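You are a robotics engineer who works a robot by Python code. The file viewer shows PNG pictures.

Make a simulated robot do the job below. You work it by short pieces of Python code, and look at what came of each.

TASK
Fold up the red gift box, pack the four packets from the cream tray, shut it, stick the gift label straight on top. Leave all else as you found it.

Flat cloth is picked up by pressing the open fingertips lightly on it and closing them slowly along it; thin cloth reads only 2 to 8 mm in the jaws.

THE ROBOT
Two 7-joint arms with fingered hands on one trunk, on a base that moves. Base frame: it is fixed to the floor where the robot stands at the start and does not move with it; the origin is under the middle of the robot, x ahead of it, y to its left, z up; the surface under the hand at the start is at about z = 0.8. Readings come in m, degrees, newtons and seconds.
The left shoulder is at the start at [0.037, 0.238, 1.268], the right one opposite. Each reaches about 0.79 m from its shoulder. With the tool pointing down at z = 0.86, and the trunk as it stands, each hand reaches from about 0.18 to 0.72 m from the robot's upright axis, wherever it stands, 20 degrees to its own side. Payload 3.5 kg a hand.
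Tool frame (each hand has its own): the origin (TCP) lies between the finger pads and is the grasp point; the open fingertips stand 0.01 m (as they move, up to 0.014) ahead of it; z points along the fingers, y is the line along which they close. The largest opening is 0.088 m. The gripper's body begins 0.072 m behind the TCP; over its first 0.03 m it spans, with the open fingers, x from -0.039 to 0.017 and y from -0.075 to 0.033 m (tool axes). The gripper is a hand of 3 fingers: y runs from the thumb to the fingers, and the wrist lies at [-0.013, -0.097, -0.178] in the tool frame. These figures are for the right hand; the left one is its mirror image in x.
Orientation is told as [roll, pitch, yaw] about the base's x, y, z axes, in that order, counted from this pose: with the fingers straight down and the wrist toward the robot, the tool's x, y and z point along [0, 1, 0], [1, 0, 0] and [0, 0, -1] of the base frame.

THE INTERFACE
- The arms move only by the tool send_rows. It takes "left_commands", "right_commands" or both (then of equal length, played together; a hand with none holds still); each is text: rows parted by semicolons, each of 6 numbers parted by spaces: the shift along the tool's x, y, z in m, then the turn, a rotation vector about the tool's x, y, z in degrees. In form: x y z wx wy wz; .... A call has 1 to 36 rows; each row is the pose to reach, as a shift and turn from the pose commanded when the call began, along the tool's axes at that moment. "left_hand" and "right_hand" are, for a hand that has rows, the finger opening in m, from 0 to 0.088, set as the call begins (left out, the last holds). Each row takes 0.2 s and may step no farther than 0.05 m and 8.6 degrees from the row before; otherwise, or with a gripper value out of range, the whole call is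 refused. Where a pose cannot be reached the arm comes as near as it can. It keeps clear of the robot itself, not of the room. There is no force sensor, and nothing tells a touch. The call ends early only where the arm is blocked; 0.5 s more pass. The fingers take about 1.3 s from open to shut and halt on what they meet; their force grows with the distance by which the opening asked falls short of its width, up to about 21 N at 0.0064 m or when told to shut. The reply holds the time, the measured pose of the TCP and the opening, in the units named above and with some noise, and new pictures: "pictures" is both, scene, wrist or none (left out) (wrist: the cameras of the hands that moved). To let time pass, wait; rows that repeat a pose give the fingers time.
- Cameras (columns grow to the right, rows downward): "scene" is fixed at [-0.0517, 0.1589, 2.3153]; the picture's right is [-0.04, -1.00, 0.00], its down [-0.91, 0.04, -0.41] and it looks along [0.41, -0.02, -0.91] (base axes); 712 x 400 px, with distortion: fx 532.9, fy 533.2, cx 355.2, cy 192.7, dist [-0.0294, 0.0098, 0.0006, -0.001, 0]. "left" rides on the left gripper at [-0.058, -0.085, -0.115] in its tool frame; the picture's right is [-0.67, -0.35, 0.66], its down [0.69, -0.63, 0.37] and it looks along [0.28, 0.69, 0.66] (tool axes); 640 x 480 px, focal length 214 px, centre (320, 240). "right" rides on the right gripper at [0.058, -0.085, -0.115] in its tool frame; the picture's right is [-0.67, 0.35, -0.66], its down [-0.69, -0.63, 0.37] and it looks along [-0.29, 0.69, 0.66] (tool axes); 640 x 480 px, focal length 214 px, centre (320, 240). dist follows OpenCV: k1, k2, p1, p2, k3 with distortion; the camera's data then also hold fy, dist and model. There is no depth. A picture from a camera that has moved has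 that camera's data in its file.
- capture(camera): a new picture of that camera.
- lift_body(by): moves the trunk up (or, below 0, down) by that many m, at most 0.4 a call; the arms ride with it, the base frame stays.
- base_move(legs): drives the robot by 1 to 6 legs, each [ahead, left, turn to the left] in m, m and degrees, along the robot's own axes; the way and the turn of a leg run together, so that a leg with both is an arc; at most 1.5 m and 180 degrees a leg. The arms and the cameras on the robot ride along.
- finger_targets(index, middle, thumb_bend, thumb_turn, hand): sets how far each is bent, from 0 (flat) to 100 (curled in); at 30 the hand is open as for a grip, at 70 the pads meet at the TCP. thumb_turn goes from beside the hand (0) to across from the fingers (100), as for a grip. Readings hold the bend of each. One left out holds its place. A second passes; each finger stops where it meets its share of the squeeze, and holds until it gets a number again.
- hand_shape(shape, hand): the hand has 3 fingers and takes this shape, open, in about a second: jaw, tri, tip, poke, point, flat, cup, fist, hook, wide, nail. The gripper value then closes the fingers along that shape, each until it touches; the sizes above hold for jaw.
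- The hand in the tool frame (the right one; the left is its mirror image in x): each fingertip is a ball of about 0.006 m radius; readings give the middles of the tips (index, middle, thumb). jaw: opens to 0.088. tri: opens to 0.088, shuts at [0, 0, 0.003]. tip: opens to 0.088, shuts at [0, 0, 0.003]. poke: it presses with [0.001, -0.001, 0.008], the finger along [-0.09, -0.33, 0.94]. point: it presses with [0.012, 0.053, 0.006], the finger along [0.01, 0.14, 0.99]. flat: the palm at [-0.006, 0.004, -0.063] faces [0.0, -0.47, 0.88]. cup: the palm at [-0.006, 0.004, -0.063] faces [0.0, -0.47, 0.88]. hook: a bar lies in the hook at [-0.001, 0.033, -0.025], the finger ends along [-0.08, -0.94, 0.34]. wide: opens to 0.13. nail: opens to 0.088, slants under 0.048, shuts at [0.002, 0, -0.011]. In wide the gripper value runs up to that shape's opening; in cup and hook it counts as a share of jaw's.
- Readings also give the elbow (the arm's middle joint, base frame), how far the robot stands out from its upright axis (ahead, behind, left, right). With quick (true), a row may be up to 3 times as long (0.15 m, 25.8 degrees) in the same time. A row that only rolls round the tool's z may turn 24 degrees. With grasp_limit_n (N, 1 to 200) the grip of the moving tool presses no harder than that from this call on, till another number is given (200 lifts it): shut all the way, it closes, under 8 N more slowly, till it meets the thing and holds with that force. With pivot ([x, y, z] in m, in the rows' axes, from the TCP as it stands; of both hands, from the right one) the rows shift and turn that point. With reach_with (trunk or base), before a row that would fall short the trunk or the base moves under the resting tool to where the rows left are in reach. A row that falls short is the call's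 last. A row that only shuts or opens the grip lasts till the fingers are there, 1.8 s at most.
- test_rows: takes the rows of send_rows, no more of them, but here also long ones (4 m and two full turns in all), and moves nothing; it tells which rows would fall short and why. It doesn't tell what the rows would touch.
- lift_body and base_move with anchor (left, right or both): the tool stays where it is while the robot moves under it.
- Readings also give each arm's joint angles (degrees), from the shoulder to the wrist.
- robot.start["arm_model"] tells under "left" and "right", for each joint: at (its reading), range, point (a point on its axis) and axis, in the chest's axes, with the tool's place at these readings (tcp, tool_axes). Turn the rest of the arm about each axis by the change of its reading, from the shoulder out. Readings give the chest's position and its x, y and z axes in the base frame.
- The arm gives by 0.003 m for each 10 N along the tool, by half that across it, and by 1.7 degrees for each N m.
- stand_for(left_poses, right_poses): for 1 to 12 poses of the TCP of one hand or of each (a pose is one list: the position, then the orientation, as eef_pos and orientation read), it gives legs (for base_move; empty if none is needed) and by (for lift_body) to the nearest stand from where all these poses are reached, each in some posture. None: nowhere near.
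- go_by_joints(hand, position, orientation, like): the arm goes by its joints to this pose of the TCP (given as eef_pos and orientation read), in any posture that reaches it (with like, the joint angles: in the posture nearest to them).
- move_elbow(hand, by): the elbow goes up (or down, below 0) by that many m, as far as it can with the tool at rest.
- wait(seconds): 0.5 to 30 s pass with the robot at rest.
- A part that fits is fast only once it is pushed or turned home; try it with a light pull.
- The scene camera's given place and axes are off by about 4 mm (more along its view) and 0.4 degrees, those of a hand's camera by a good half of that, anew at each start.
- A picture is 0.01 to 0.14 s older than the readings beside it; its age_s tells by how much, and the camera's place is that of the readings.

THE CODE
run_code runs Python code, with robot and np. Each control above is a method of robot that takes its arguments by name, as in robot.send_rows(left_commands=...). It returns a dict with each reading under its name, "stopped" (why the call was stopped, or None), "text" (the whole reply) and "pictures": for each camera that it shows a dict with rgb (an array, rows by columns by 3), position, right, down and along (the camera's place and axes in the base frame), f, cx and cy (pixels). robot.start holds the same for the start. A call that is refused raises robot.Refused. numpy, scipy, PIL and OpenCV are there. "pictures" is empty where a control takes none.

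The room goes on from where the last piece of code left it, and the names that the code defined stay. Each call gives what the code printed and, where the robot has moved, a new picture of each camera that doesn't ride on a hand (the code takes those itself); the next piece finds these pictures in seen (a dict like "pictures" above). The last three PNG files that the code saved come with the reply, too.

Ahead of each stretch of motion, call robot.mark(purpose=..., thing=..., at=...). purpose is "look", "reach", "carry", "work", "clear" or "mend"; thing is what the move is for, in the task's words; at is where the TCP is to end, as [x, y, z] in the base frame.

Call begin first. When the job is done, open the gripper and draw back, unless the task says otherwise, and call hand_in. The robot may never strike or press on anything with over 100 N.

Request:
begin()

```text
The code runs in /workdir/runs/start0.
clock: 0.0
left_eef_pos: [0.4818, 0.1105, 1.0598]
left_orientation: [0.0, 0.2, 0.0]
left_finger_gap: 0.0877
left_shape: jaw
left_bend: [30.0, 30.0, 30.0, 97.0]
left_fingertips: [[-0.0049, 0.0487, 0.0018], [0.009, 0.0493, 0.0032], [0.0, -0.05, 0.0004]]
left_joint angles: [50.2, 34.7, -37.7, 114.8, 75.0, -125.9, 102.5]
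left_elbow: [0.269, 0.3595, 1.1156]
right_eef_pos: [0.4113, -0.2242, 1.0468]
right_orientation: [0.0, 0.2, 0.0]
right_finger_gap: 0.0877
right_shape: jaw
right_bend: [30.0, 30.0, 30.0, 97.0]
right_fingertips: [[0.0049, 0.049, 0.0019], [-0.0094, 0.0498, 0.0031], [-0.0001, -0.0499, 0.001]]
right_joint angles: [23.0, -8.1, 10.5, 133.8, 55.5, -152.5, 53.8]
right_elbow: [0.1516, -0.195, 0.9905]
trunk travel left (down, up): [-0.337, 0.118]
robot x, y, heading: [0.0006, -0.0016, -0.2]
stands out: [0.546, 0.23, 0.431, 0.306]
chest position: [-0.0162, 0.0001, 1.2622]
chest axes: [[0.9992, 0.0, -0.0405], [0.0, 1.0, -0.0002], [0.0405, 0.0002, 0.9992]]
at 0 s; pictures: scene
```

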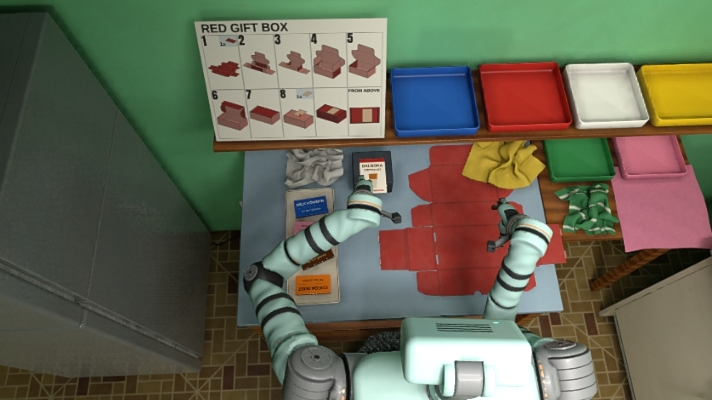

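```python
import numpy as np, cv2
from PIL import Image
print(robot.start.keys())
for k,v in robot.start.items():
    if k not in ('pictures','text'): print(k, v)
print({k:{kk:vv for kk,vv in v.items() if kk!='rgb'} for k,v in robot.start['pictures'].items()})
P={}
for c in ['scene','left','right']:
    r=robot.capture(camera=c)
    P[c]=r['pictures'][c]
    print(c,{kk:vv for kk,vv in P[c].items() if kk!='rgb'})
im=Image.fromarray(P['scene']['rgb'])
im.crop((190,10,400,150)).resize((1680,1120),Image.LANCZOS).save('a.png')
Image.fromarray(P['left']['rgb']).resize((1280,960),Image.LANCZOS).save('l.png')
Image.fromarray(P['right']['rgb']).resize((1280,960),Image.LANCZOS).save('r.png')
```

```text
dict_keys(['stopped', 'text', 'clock', 'left_eef_pos', 'left_orientation', 'left_finger_gap', 'left_shape', 'left_bend', 'left_fingertips', 'left_joint angles', 'left_elbow', 'right_eef_pos', 'right_orientation', 'right_finger_gap', 'right_shape', 'right_bend', 'right_fingertips', 'right_joint angles', 'right_elbow', 'trunk travel left (down, up)', 'robot x, y, heading', 'stands out', 'chest position', 'chest axes', 'pictures', 'arm_model'])
stopped None
clock 0.0
left_eef_pos [0.4818, 0.1105, 1.0598]
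left_orientation [0.0, 0.2, 0.0]
left_finger_gap 0.0877
left_shape jaw
left_bend [30.0, 30.0, 30.0, 97.0]
left_fingertips [[-0.0049, 0.0487, 0.0018], [0.009, 0.0493, 0.0032], [0.0, -0.05, 0.0004]]
left_joint angles [50.2, 34.7, -37.7, 114.8, 75.0, -125.9, 102.5]
left_elbow [0.269, 0.3595, 1.1156]
right_eef_pos [0.4113, -0.2242, 1.0468]
right_orientation [0.0, 0.2, 0.0]
right_finger_gap 0.0877
right_shape jaw
right_bend [30.0, 30.0, 30.0, 97.0]
right_fingertips [[0.0049, 0.049, 0.0019], [-0.0094, 0.0498, 0.0031], [-0.0001, -0.0499, 0.001]]
right_joint angles [23.0, -8.1, 10.5, 133.8, 55.5, -152.5, 53.8]
right_elbow [0.1516, -0.195, 0.9905]
trunk travel left (down, up) [-0.337, 0.118]
robot x, y, heading [0.0006, -0.0016, -0.2]
stands out [0.546, 0.23, 0.431, 0.306]
chest position [-0.0162, 0.0001, 1.2622]
chest axes [[0.9992, 0.0, -0.0405], [0.0, 1.0, -0.0002], [0.0405, 0.0002, 0.9992]]
arm_model {'left': {'at': [50.16, 34.67, -37.71, 114.75, 75.04, -125.93, 102.51], 'range': [[-66.0, 170.0], [-23.0, 147.0], [-147.0, 147.0], [2.0, 144.0], [-164.0, 164.0], [-164.0, 164.0], [-172.0, 172.0]], 'point': [[0.0373, 0.1727, 0.0012], [0.0525, 0.238, 0.008], [0.1188, 0.2802, -0.0365], [0.2921, 0.3586, -0.132], [0.3448, 0.2861, -0.0978], [0.3994, 0.1241, -0.0053], [0.4343, 0.1241, -0.0478]], 'axis': [[0.0006, -0.9553, -0.2957], [0.6391, -0.2271, 0.7348], [-0.7334, -0.4677, 0.4934], [-0.2077, -0.5369, -0.8177], [-0.2808, 0.8335, -0.4759], [-0.9708, 0.1875, -0.1498], [-0.6346, -0.0002, 0.7729]], 'slides': [False, False, False, False, False, False, False], 'tcp': [0.5036, 0.1114, -0.1789], 'tool_axes': [[0.0, 1.0, 0.0003], [0.9991, 0.0, 0.0416], [0.0416, 0.0003, -0.9991]]}, 'right': {'at': [22.97, -8.12, 10.47, 133.77, 55.47, -152.47, 53.84], 'range': [[-66.0, 170.0], [-23.0, 147.0], [-147.0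, 147.0], [2.0, 144.0], [-164.0, 164.0], [-164.0, 164.0], [-172.0, 172.0]], 'point': [[0.0373, -0.1733, 0.0011], [0.045, -0.2402, 0.0026], [0.0771, -0.2255, -0.0806], [0.1789, -0.1931, -0.2646], [0.2443, -0.2056, -0.1955], [0.3278, -0.2365, -0.0227], [0.3627, -0.2365, -0.0653]], 'axis': [[-0.0006, -0.9554, 0.2953], [-0.9199, -0.1153, -0.3749], [0.3548, 0.1627, -0.9207], [-0.0028, -0.9846, -0.1751], [0.4297, -0.1592, 0.8888], [0.8577, -0.511, 0.0565], [0.6342, 0.0001, -0.7732]], 'slides': [False, False, False, False, False, False, False], 'tcp': [0.4319, -0.2238, -0.1964], 'tool_axes': [[0.0001, 1.0, 0.0002], [0.9992, -0.0001, 0.0411], [0.0411, 0.0002, -0.9992]]}}
{'scene': {'position': array([-0.0517,  0.1589,  2.3153]), 'right': array([-0.04  , -0.9992,  0.    ]), 'down': array([-0.9118,  0.0365, -0.4089]), 'along': array([ 0.4086, -0.0164, -0.9126]), 'f': 532.9, 'cx': 355.2, 'cy': 192.7, 'fy': 533.2, 'dist': array([-0.0294,  0.0098,  0.0006, -0.001 ,  0.    ]), 'model': 'radial', 'age_s': 0.128}, 'right': {'position': array([ 0.3266, -0.1654,  1.1632]), 'right': array([ 0.3498, -0.6699,  0.6549]), 'down': array([-0.6306, -0.6854, -0.3642]), 'along': array([ 0.6928, -0.2856, -0.6622]), 'f': 213.6, 'cx': 320.0, 'cy': 240.0, 'age_s': 0.117}, 'left': {'position': array([0.3967, 0.055 , 1.1748]), 'right': array([-0.3487, -0.6693, -0.6561]), 'down': array([-0.6287,  0.6863, -0.3658]), 'along': array([ 0.6951,  0.2849, -0.6601]), 'f': 213.6, 'cx': 320.0, 'cy': 240.0, 'age_s': 0.124}}
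scene {'position': array([-0.0517,  0.1589,  2.3153]), 'right': array([-0.04  , -0.9992,  0.    ]), 'down': array([-0.9118,  0.0365, -0.4089]), 'along': array([ 0.4086, -0.0164, -0.9126]), 'f': 532.9, 'cx': 355.2, 'cy': 192.7, 'fy': 533.2, 'dist': array([-0.0294,  0.0098,  0.0006, -0.001 ,  0.    ]), 'model': 'radial', 'age_s': 0.128}
left {'position': array([0.3967, 0.055 , 1.1748]), 'right': array([-0.3487, -0.6693, -0.6561]), 'down': array([-0.6287,  0.6863, -0.3658]), 'along': array([ 0.6951,  0.2849, -0.6601]), 'f': 213.6, 'cx': 320.0, 'cy': 240.0, 'age_s': 0.124}
right {'position': array([ 0.3266, -0.1654,  1.1632]), 'right': array([ 0.3498, -0.6699,  0.6549]), 'down': array([-0.6306, -0.6854, -0.3642]), 'along': array([ 0.6928, -0.2856, -0.6622]), 'f': 213.6, 'cx': 320.0, 'cy': 240.0, 'age_s': 0.117}
at 0 s; pictures: a.png, l.png, r.png
```

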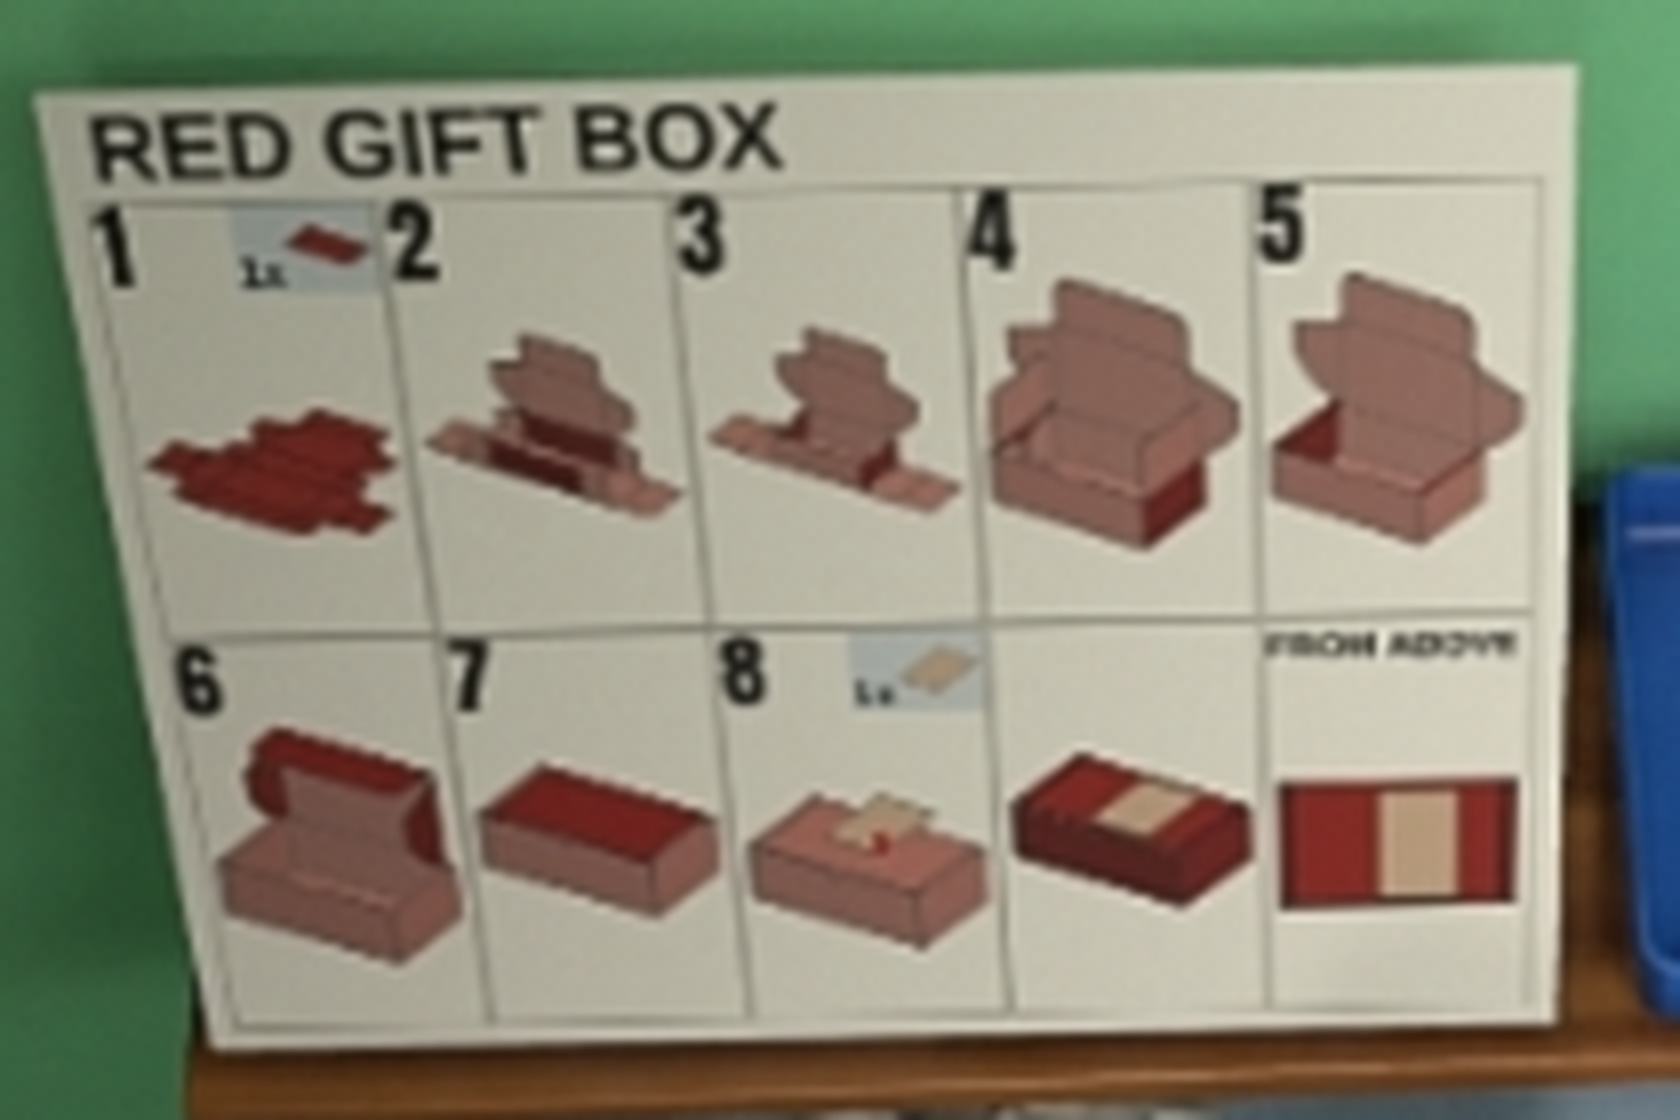

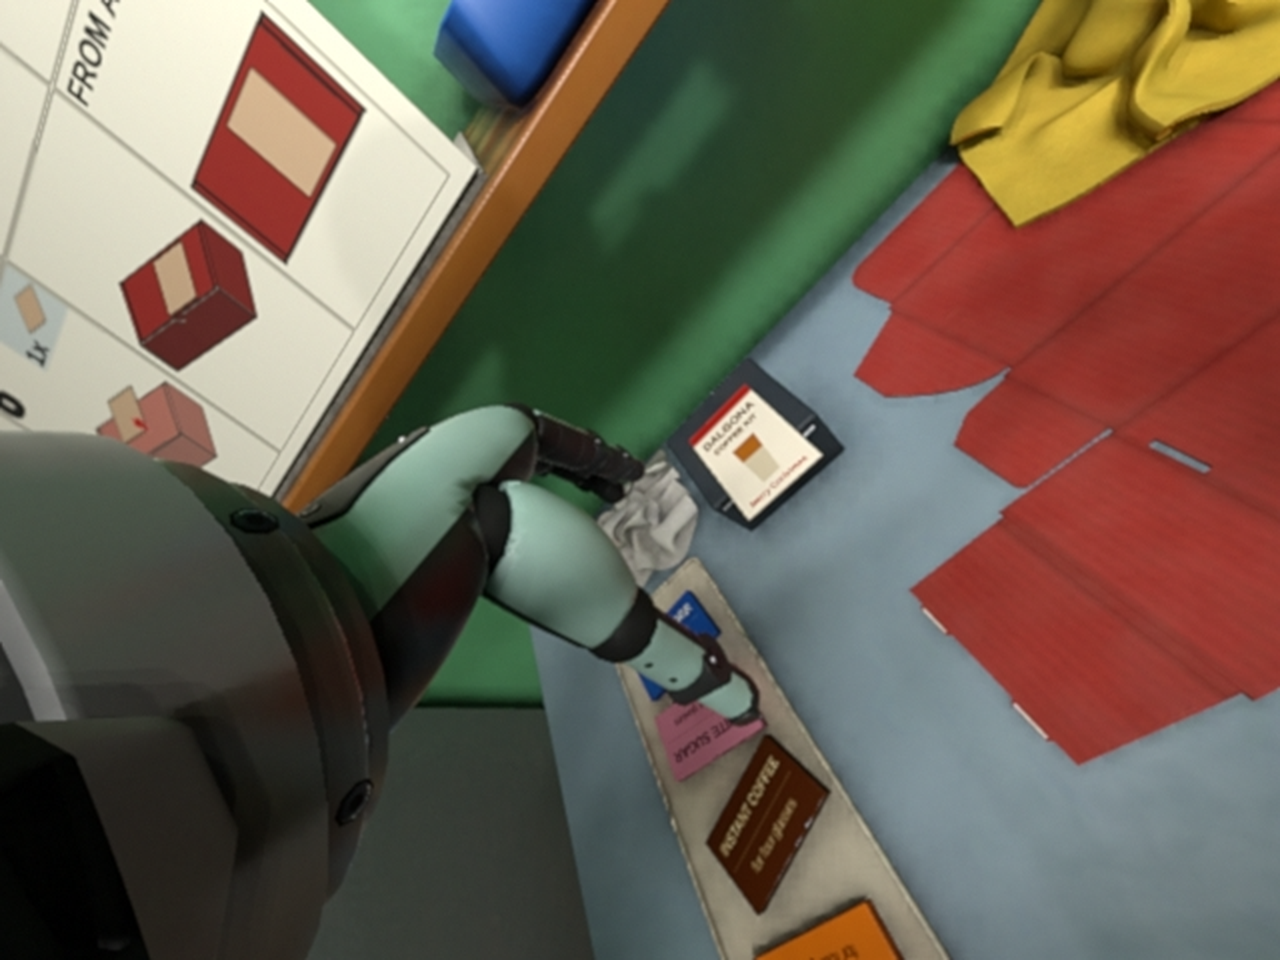

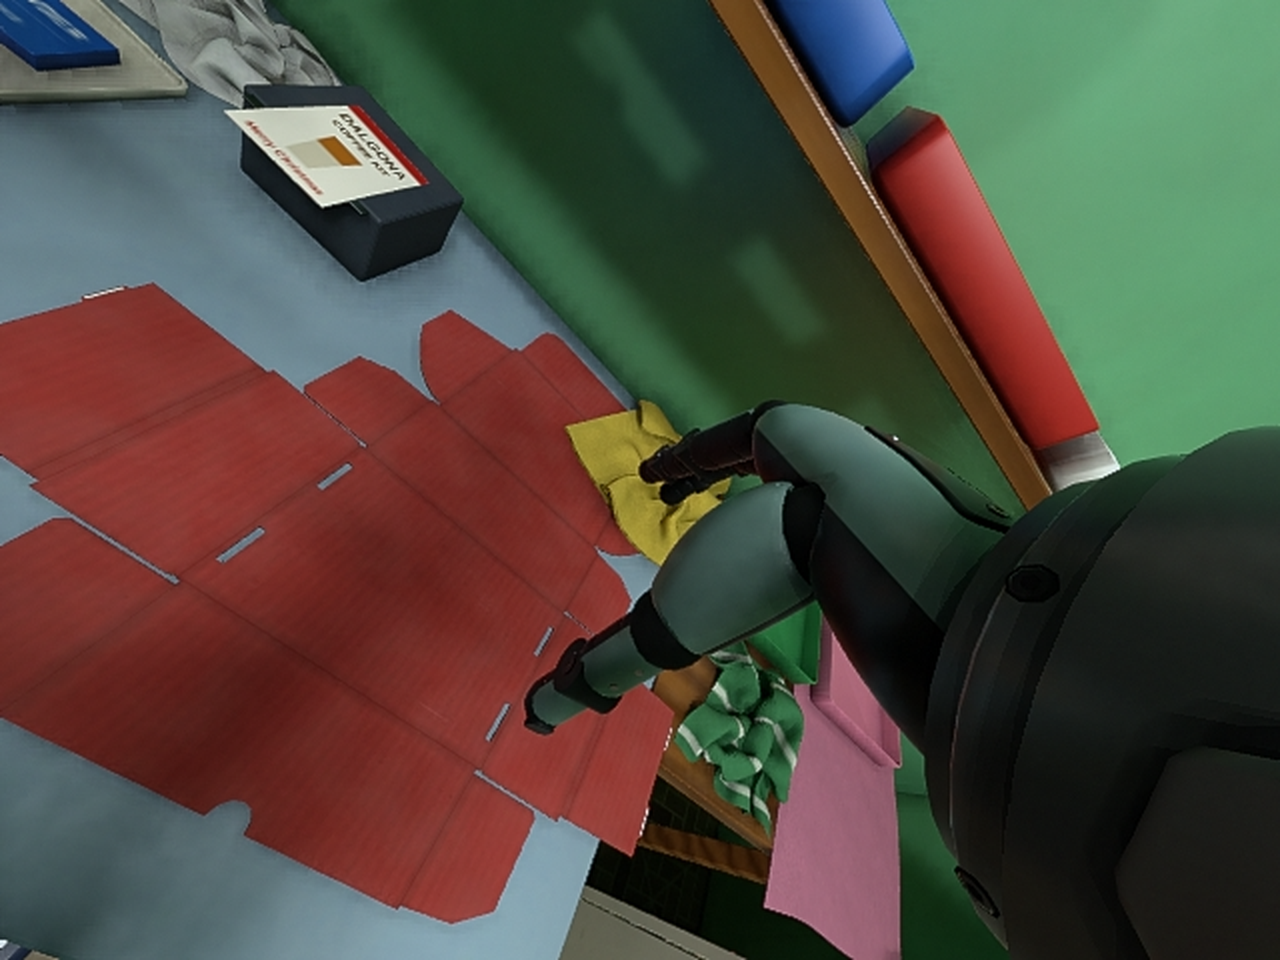

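```python
def proj(cam,pts):
    pts=np.asarray(pts,float); d=pts-cam['position']
    x=d@cam['right'];y=d@cam['down'];z=d@cam['along']
    z=np.where(z<1e-4,1e-4,z)
    x=x/z;y=y/z
    if 'dist' in cam:
        k1,k2,p1,p2,k3=cam['dist'];r2=x*x+y*y
        f=1+k1*r2+k2*r2**2+k3*r2**3
        x,y=x*f+2*p1*x*y+p2*(r2+2*x*x),y*f+p1*(r2+2*y*y)+2*p2*x*y
    return np.stack([cam['f']*x+cam['cx'],cam.get('fy',cam['f'])*y+cam['cy']],-1)
def ray(cam,u,v):
    x=(u-cam['cx'])/cam['f'];y=(v-cam['cy'])/cam.get('fy',cam['f'])
    if 'dist' in cam:
        K=np.array([[cam['f'],0,cam['cx']],[0,cam['fy'],cam['cy']],[0,0,1]])
        x,y=cv2.undistortPoints(np.array([[[u,v]]],float),K,np.array(cam['dist']))[0,0]
    d=x*cam['right']+y*cam['down']+cam['along']
    return d/np.linalg.norm(d)
def onz(cam,u,v,z):
    d=ray(cam,u,v);return cam['position']+d*(z-cam['position'][2])/d[2]
def tri(obs):
    A=np.zeros((3,3));b=np.zeros(3)
    for cam,u,v in obs:
        d=ray(cam,u,v);M=np.eye(3)-np.outer(d,d);A+=M;b+=M@cam['position']
    p=np.linalg.solve(A,b)
    return p,[float(np.linalg.norm(np.cross(p-c['position'],ray(c,u,v)))) for c,u,v in obs]
def ortho(cam,z,xr,yr,s=2000,grid=0.05,name=None):
    xs=np.arange(xr[1],xr[0],-1/s);ys=np.arange(yr[1],yr[0],-1/s)
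    X,Y=np.meshgrid(xs,ys,indexing='ij')
    uv=proj(cam,np.stack([X,Y,np.full_like(X,z)],-1)).astype(np.float32)
    im=cv2.remap(cam['rgb'],uv[...,0],uv[...,1],cv2.INTER_CUBIC)
    if grid:
        ov=im.copy()
        for x in np.arange(np.ceil(xr[0]/grid)*grid,xr[1],grid):
            r=int(round((xr[1]-x)*s));cv2.line(ov,(0,r),(im.shape[1],r),(255,255,255),1)
        for y in np.arange(np.ceil(yr[0]/grid)*grid,yr[1],grid):
            c=int(round((yr[1]-y)*s));cv2.line(ov,(c,0),(c,im.shape[0]),(255,255,255),1)
        im=cv2.addWeighted(im,0.75,ov,0.25,0)
        for x in np.arange(np.ceil(xr[0]/grid)*grid,xr[1],grid):
            r=int(round((xr[1]-x)*s));cv2.putText(im,'%.2f'%x,(2,r-2),0,0.45,(255,255,0),1)
        for y in np.arange(np.ceil(yr[0]/grid)*grid,yr[1],grid):
            c=int(round((yr[1]-y)*s));cv2.putText(im,'%.2f'%y,(c+2,12),0,0.45,(255,255,0),1)
    if name: Image.fromarray(im).save(name)
    return im
ortho(P['scene'],0.8,(0.15,0.85),(-0.55,0.55),1400,name='a.png')
ortho(P['left'],0.8,(0.15,0.85),(-0.55,0.55),1400,name='l.png')
ortho(P['right'],0.8,(0.15,0.85),(-0.55,0.55),1400,name='r.png');
```

```text
at 0 s; pictures: a.png, l.png, r.png
```

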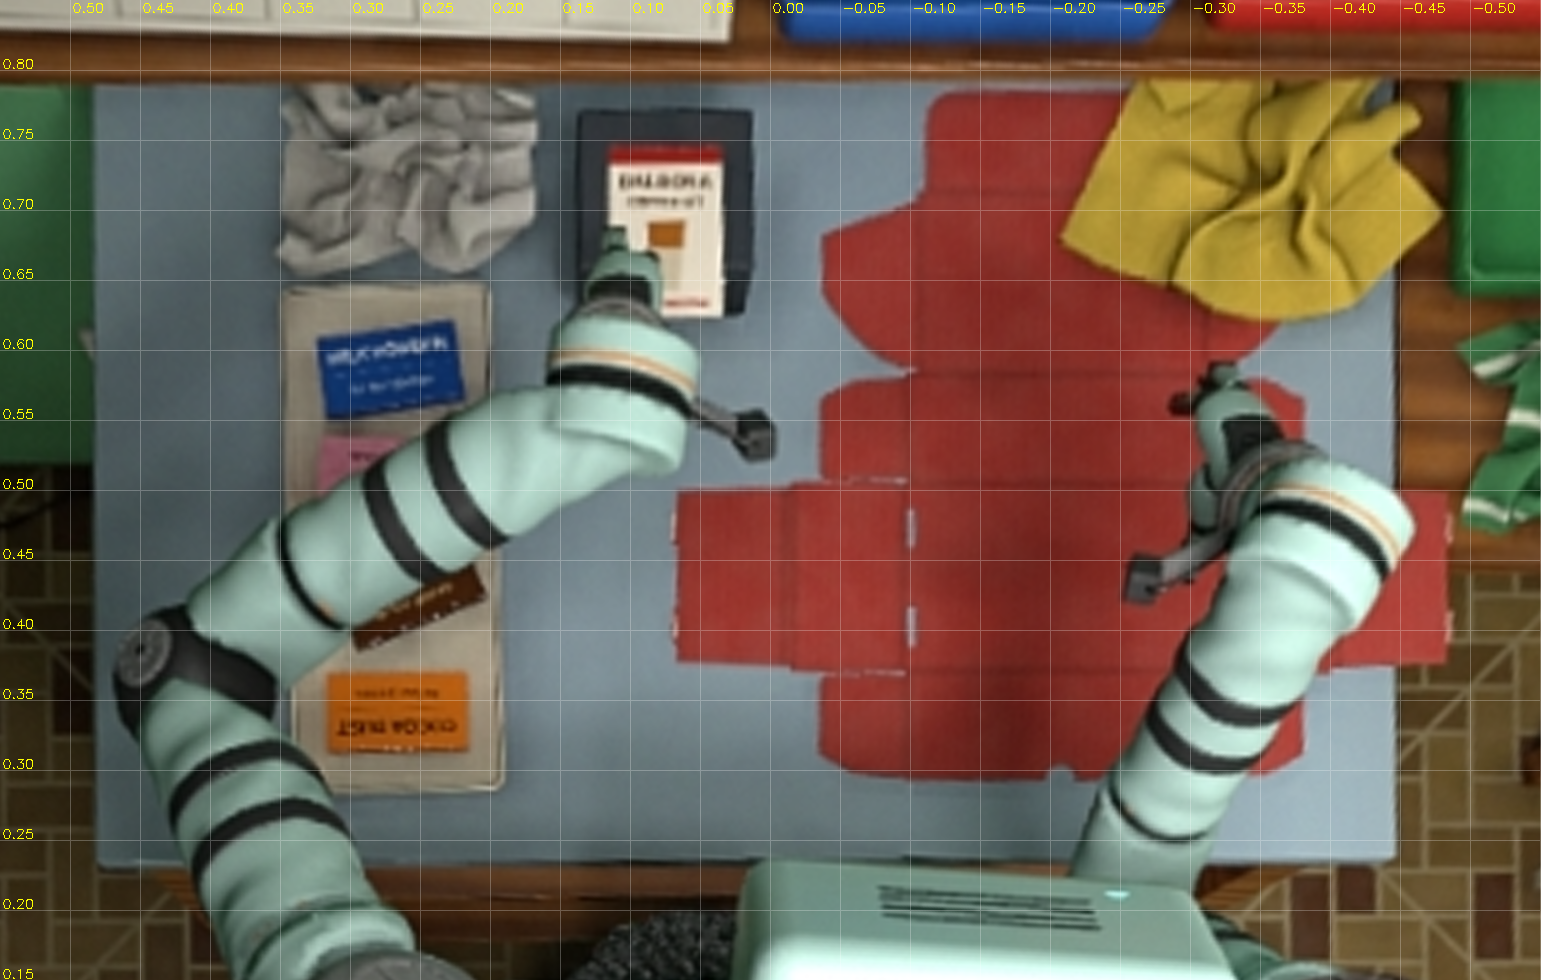

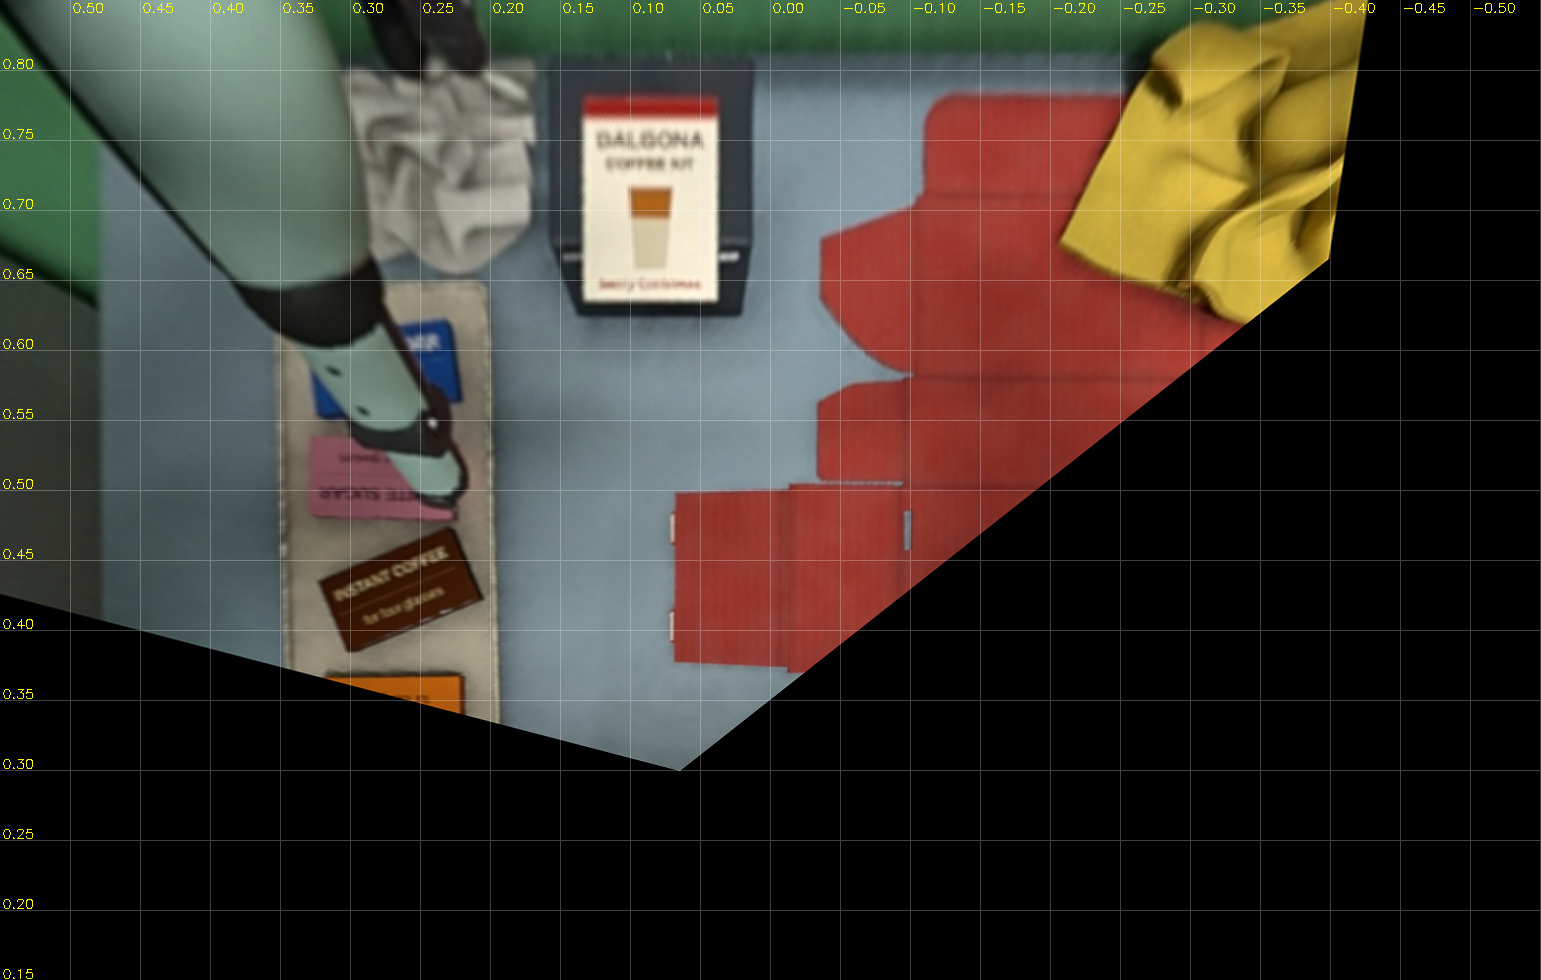

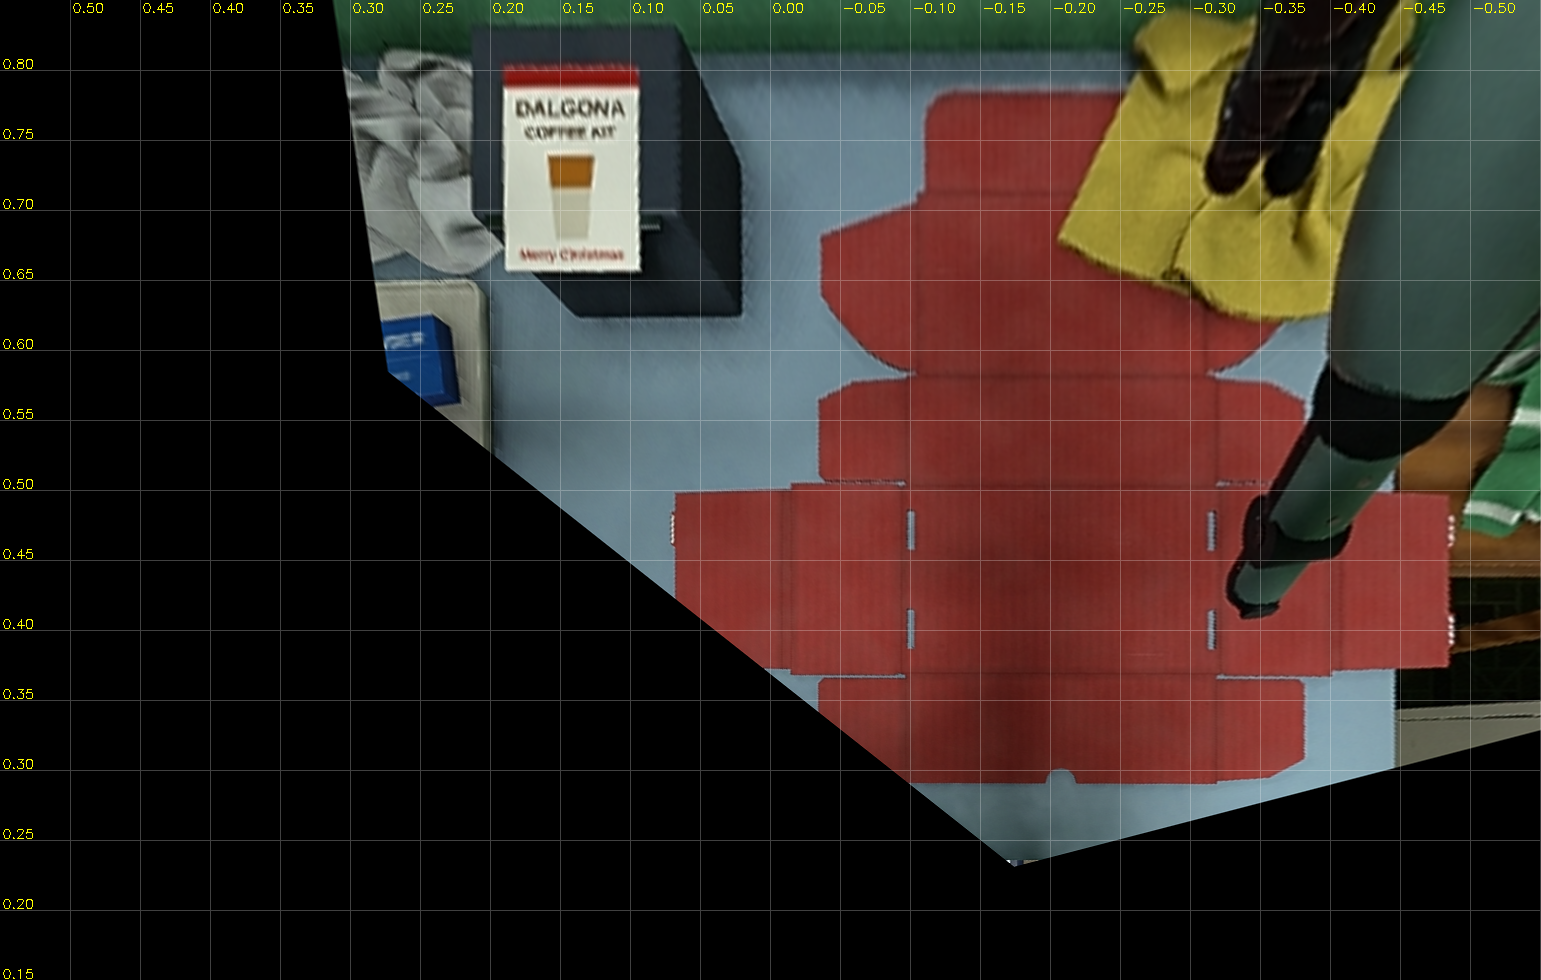

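```python
import time
def avgcap(c,n=6):
    cs=[robot.capture(camera=c)['pictures'][c] for i in range(n)]
    d=dict(cs[-1]); d['rgb']=np.clip(np.mean([x['rgb'].astype(float) for x in cs],0),0,255).astype(np.uint8)
    for k in ['position','right','down','along']: d[k]=np.mean([x[k] for x in cs],0)
    return d
P0={c:avgcap(c) for c in ['scene','left','right']}
def zoom(cam,box,s,name=None,grid=None,gain=1.0,gamma=1.0):
    a=cam['rgb'].astype(float)/255
    a=np.clip((a*gain),0,1)**gamma
    im=Image.fromarray((a*255).astype(np.uint8)).crop(box).resize((int((box[2]-box[0])*s),int((box[3]-box[1])*s)),Image.BICUBIC)
    im=np.array(im)
    if grid:
        for u in range(int(np.ceil(box[0]/grid))*grid,box[2],grid):
            c=int((u-box[0]+0.5)*s);cv2.line(im,(c,0),(c,10),(255,255,0),1);cv2.putText(im,str(u),(c+2,22),0,0.45,(255,255,0),1)
        for v in range(int(np.ceil(box[1]/grid))*grid,box[3],grid):
            r=int((v-box[1]+0.5)*s);cv2.line(im,(0,r),(10,r),(255,255,0),1);cv2.putText(im,str(v),(12,r+4),0,0.45,(255,255,0),1)
    if name: Image.fromarray(im).save(name)
    return im
zoom(P0['scene'],(230,120,600,400),4.4,'a.png',20)
zoom(P0['right'],(0,0,360,300),4.5,'r.png',20,gamma=0.8)
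ortho(P0['right'],0.802,(0.27,0.81),(-0.50,0.10),2600,grid=0.02,name='l.png');
```

```text
at 0 s; pictures: a.png, r.png, l.png
```

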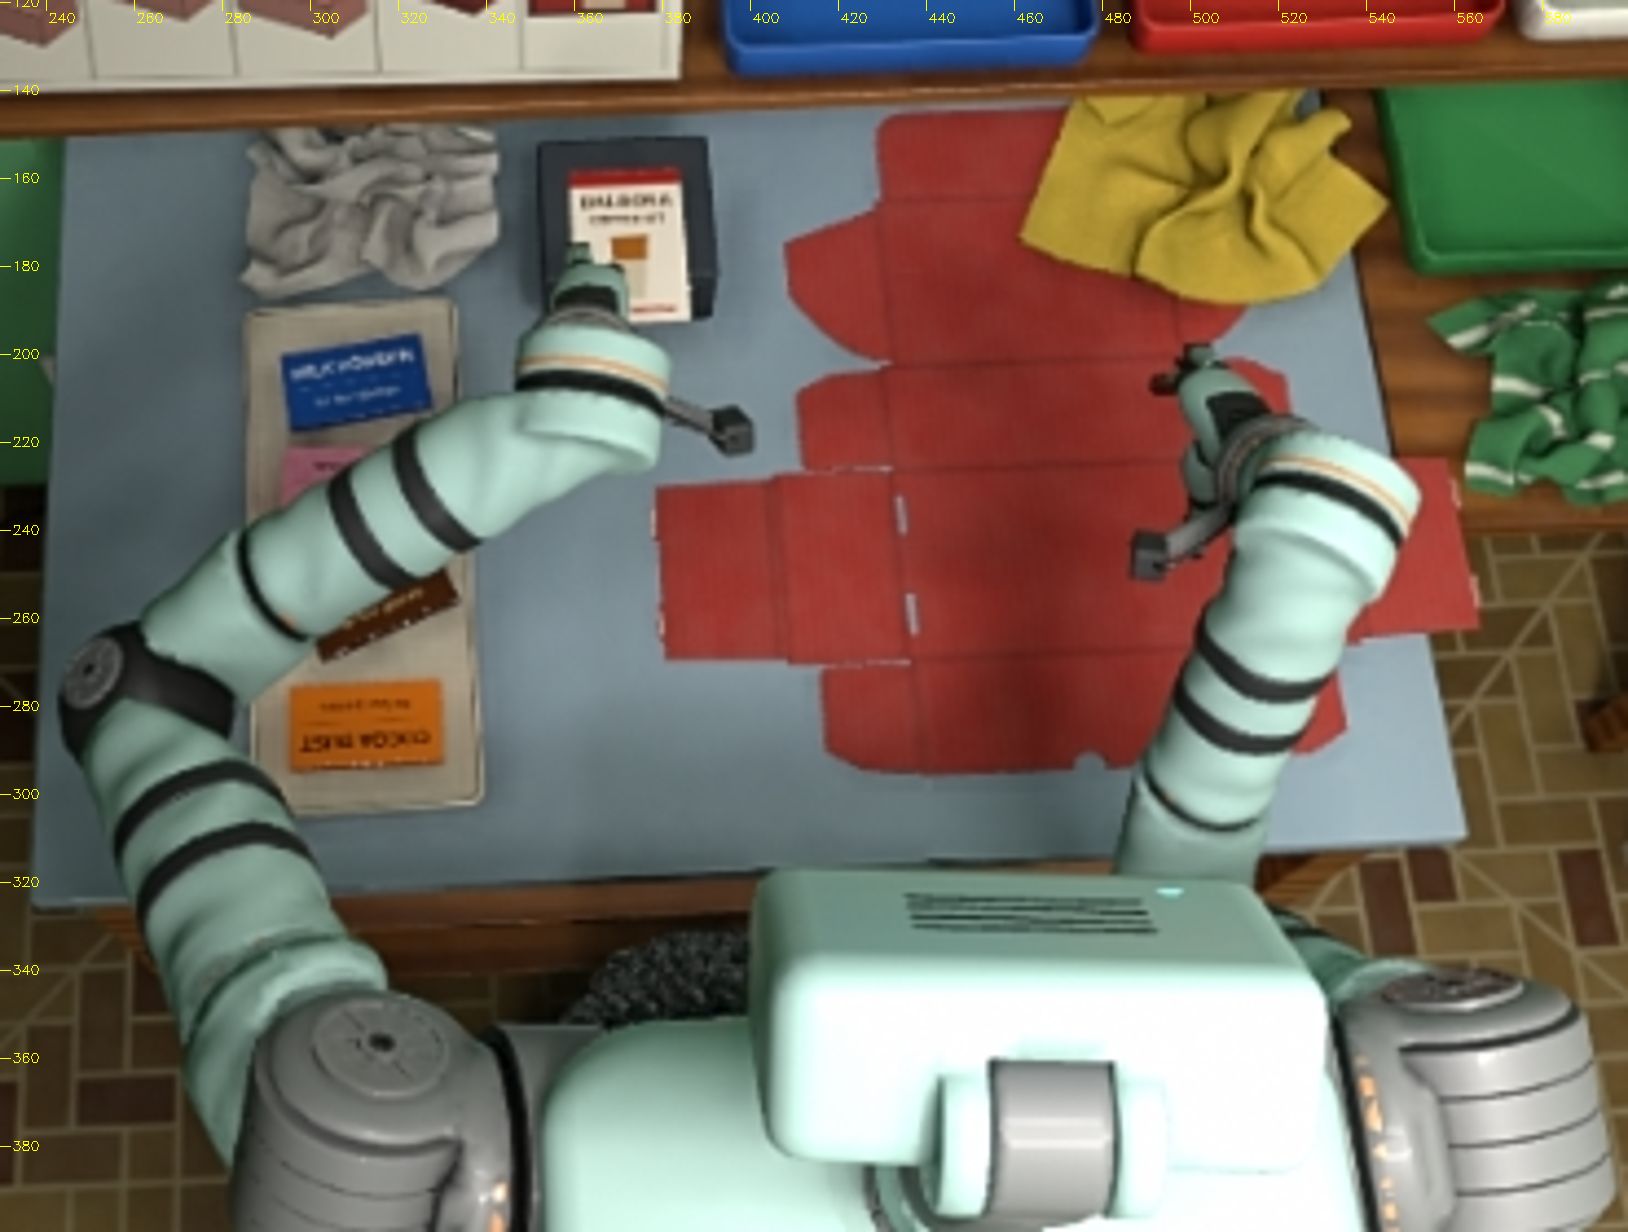

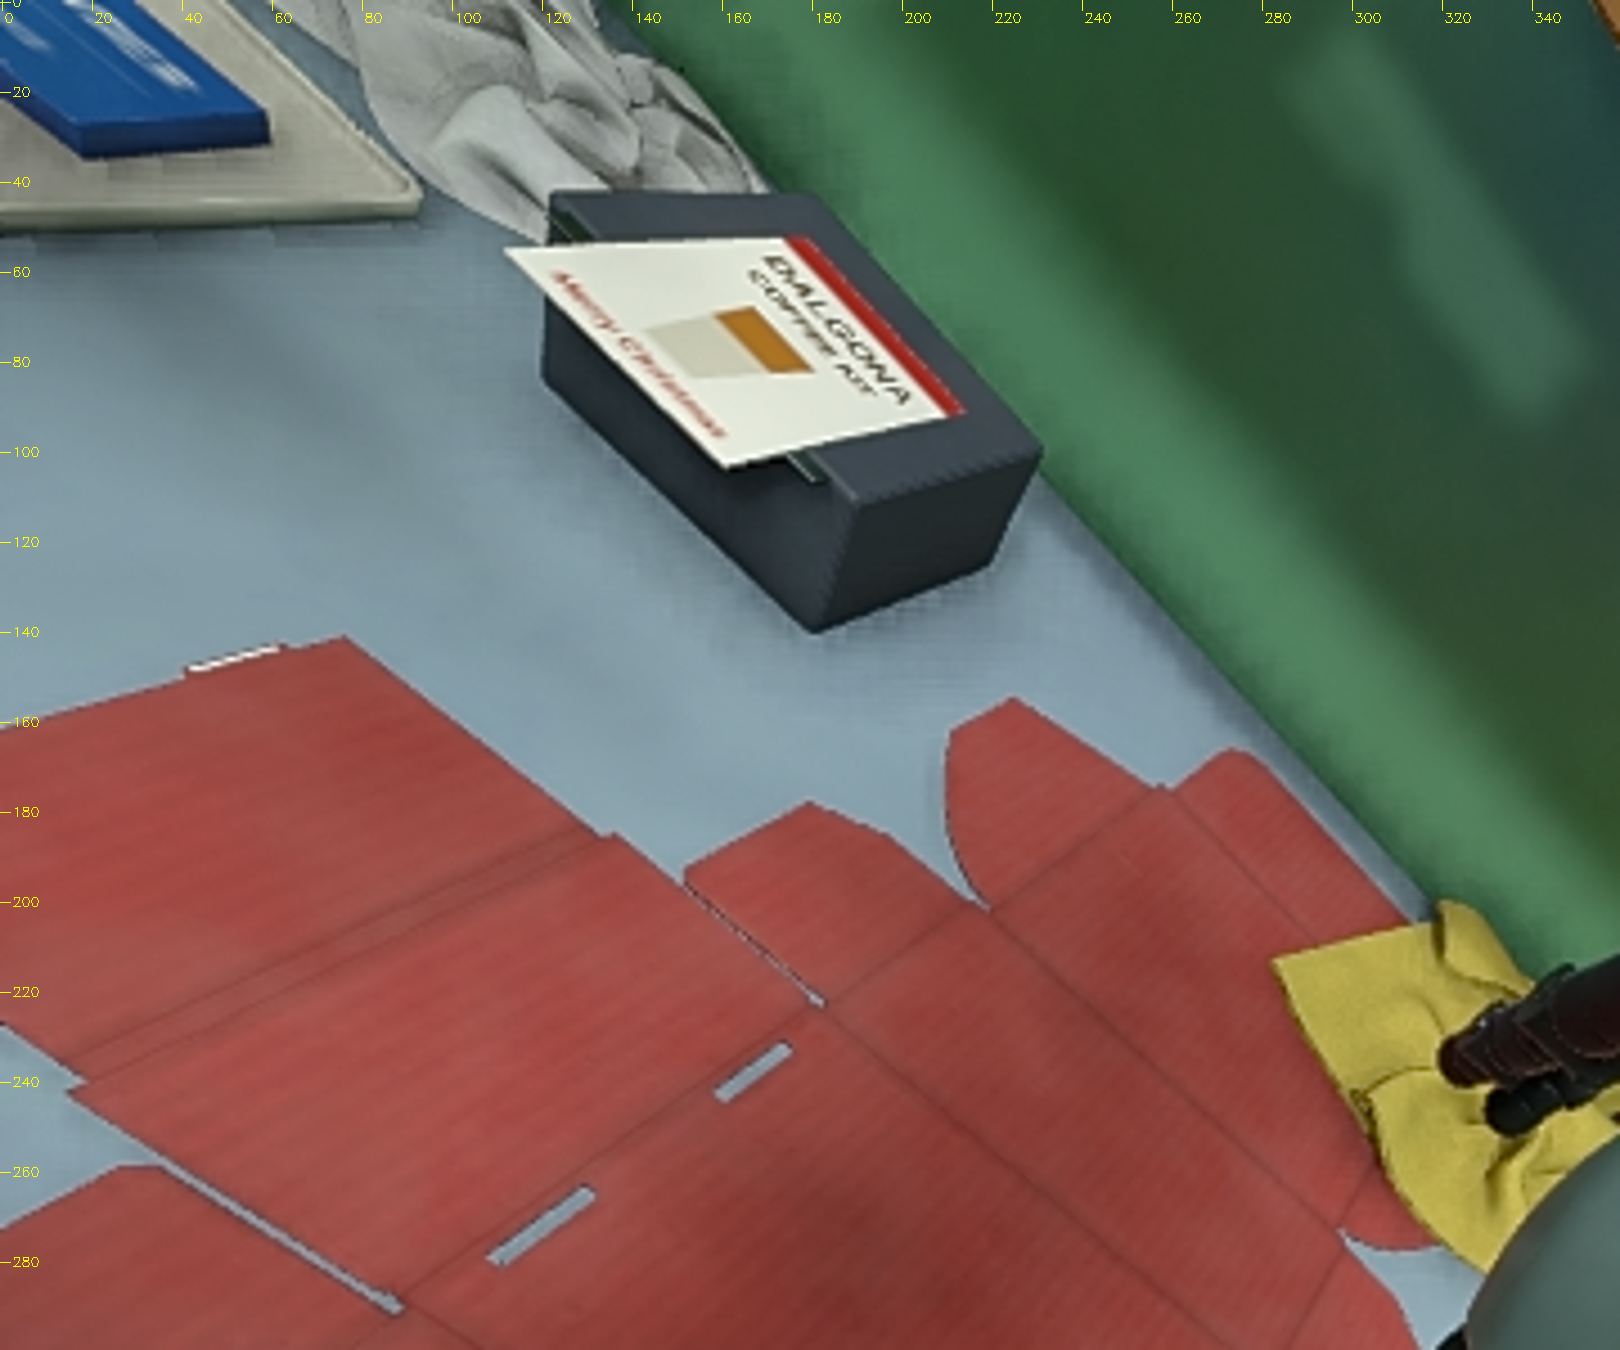

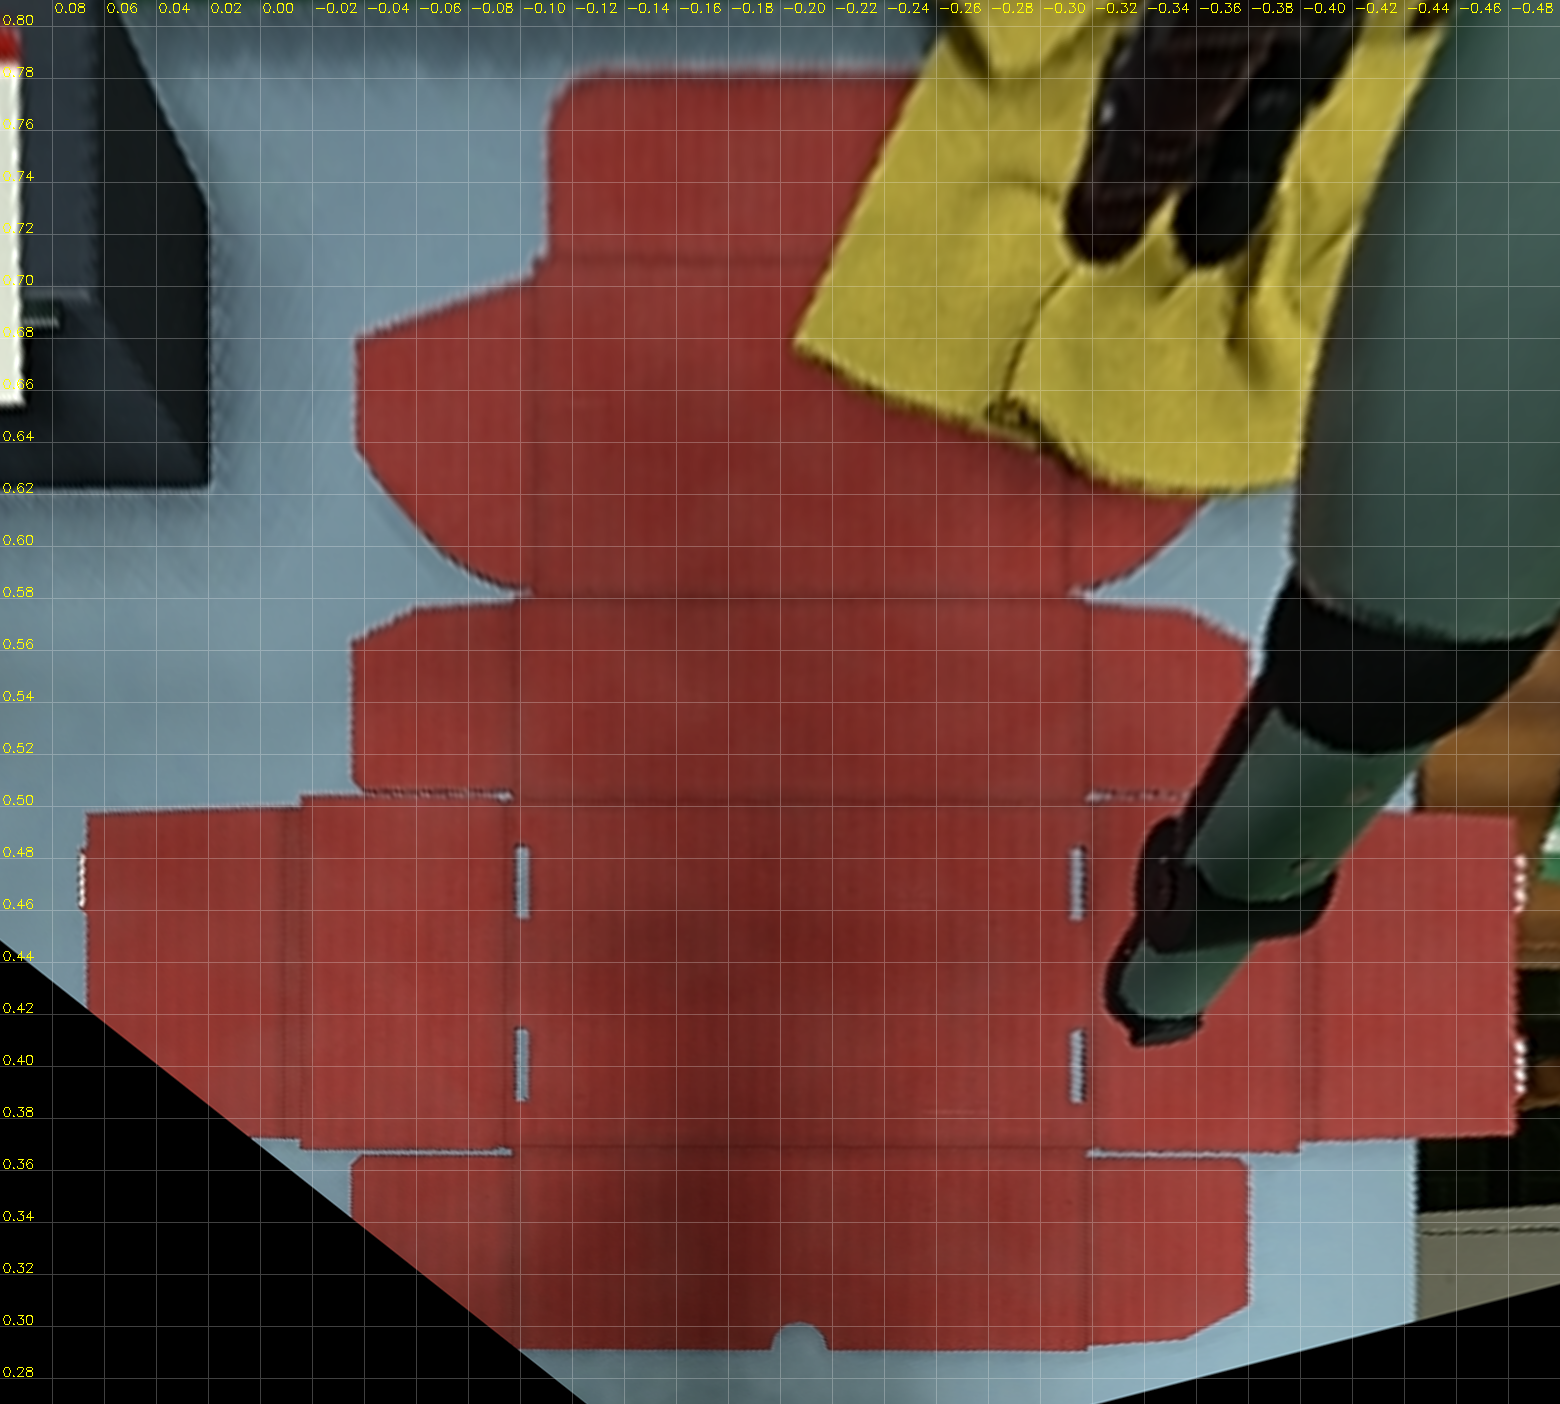

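```python
zoom(P0['right'],(240,170,480,480),5,'r.png',20,gamma=0.7)
zoom(P0['scene'],(440,100,712,400),5,'a.png',20,gamma=0.8)
zoom(P0['left'],(200,0,640,400),3.6,'l.png',20,gamma=0.8);
```

```text
at 0 s; pictures: r.png, a.png, l.png
```

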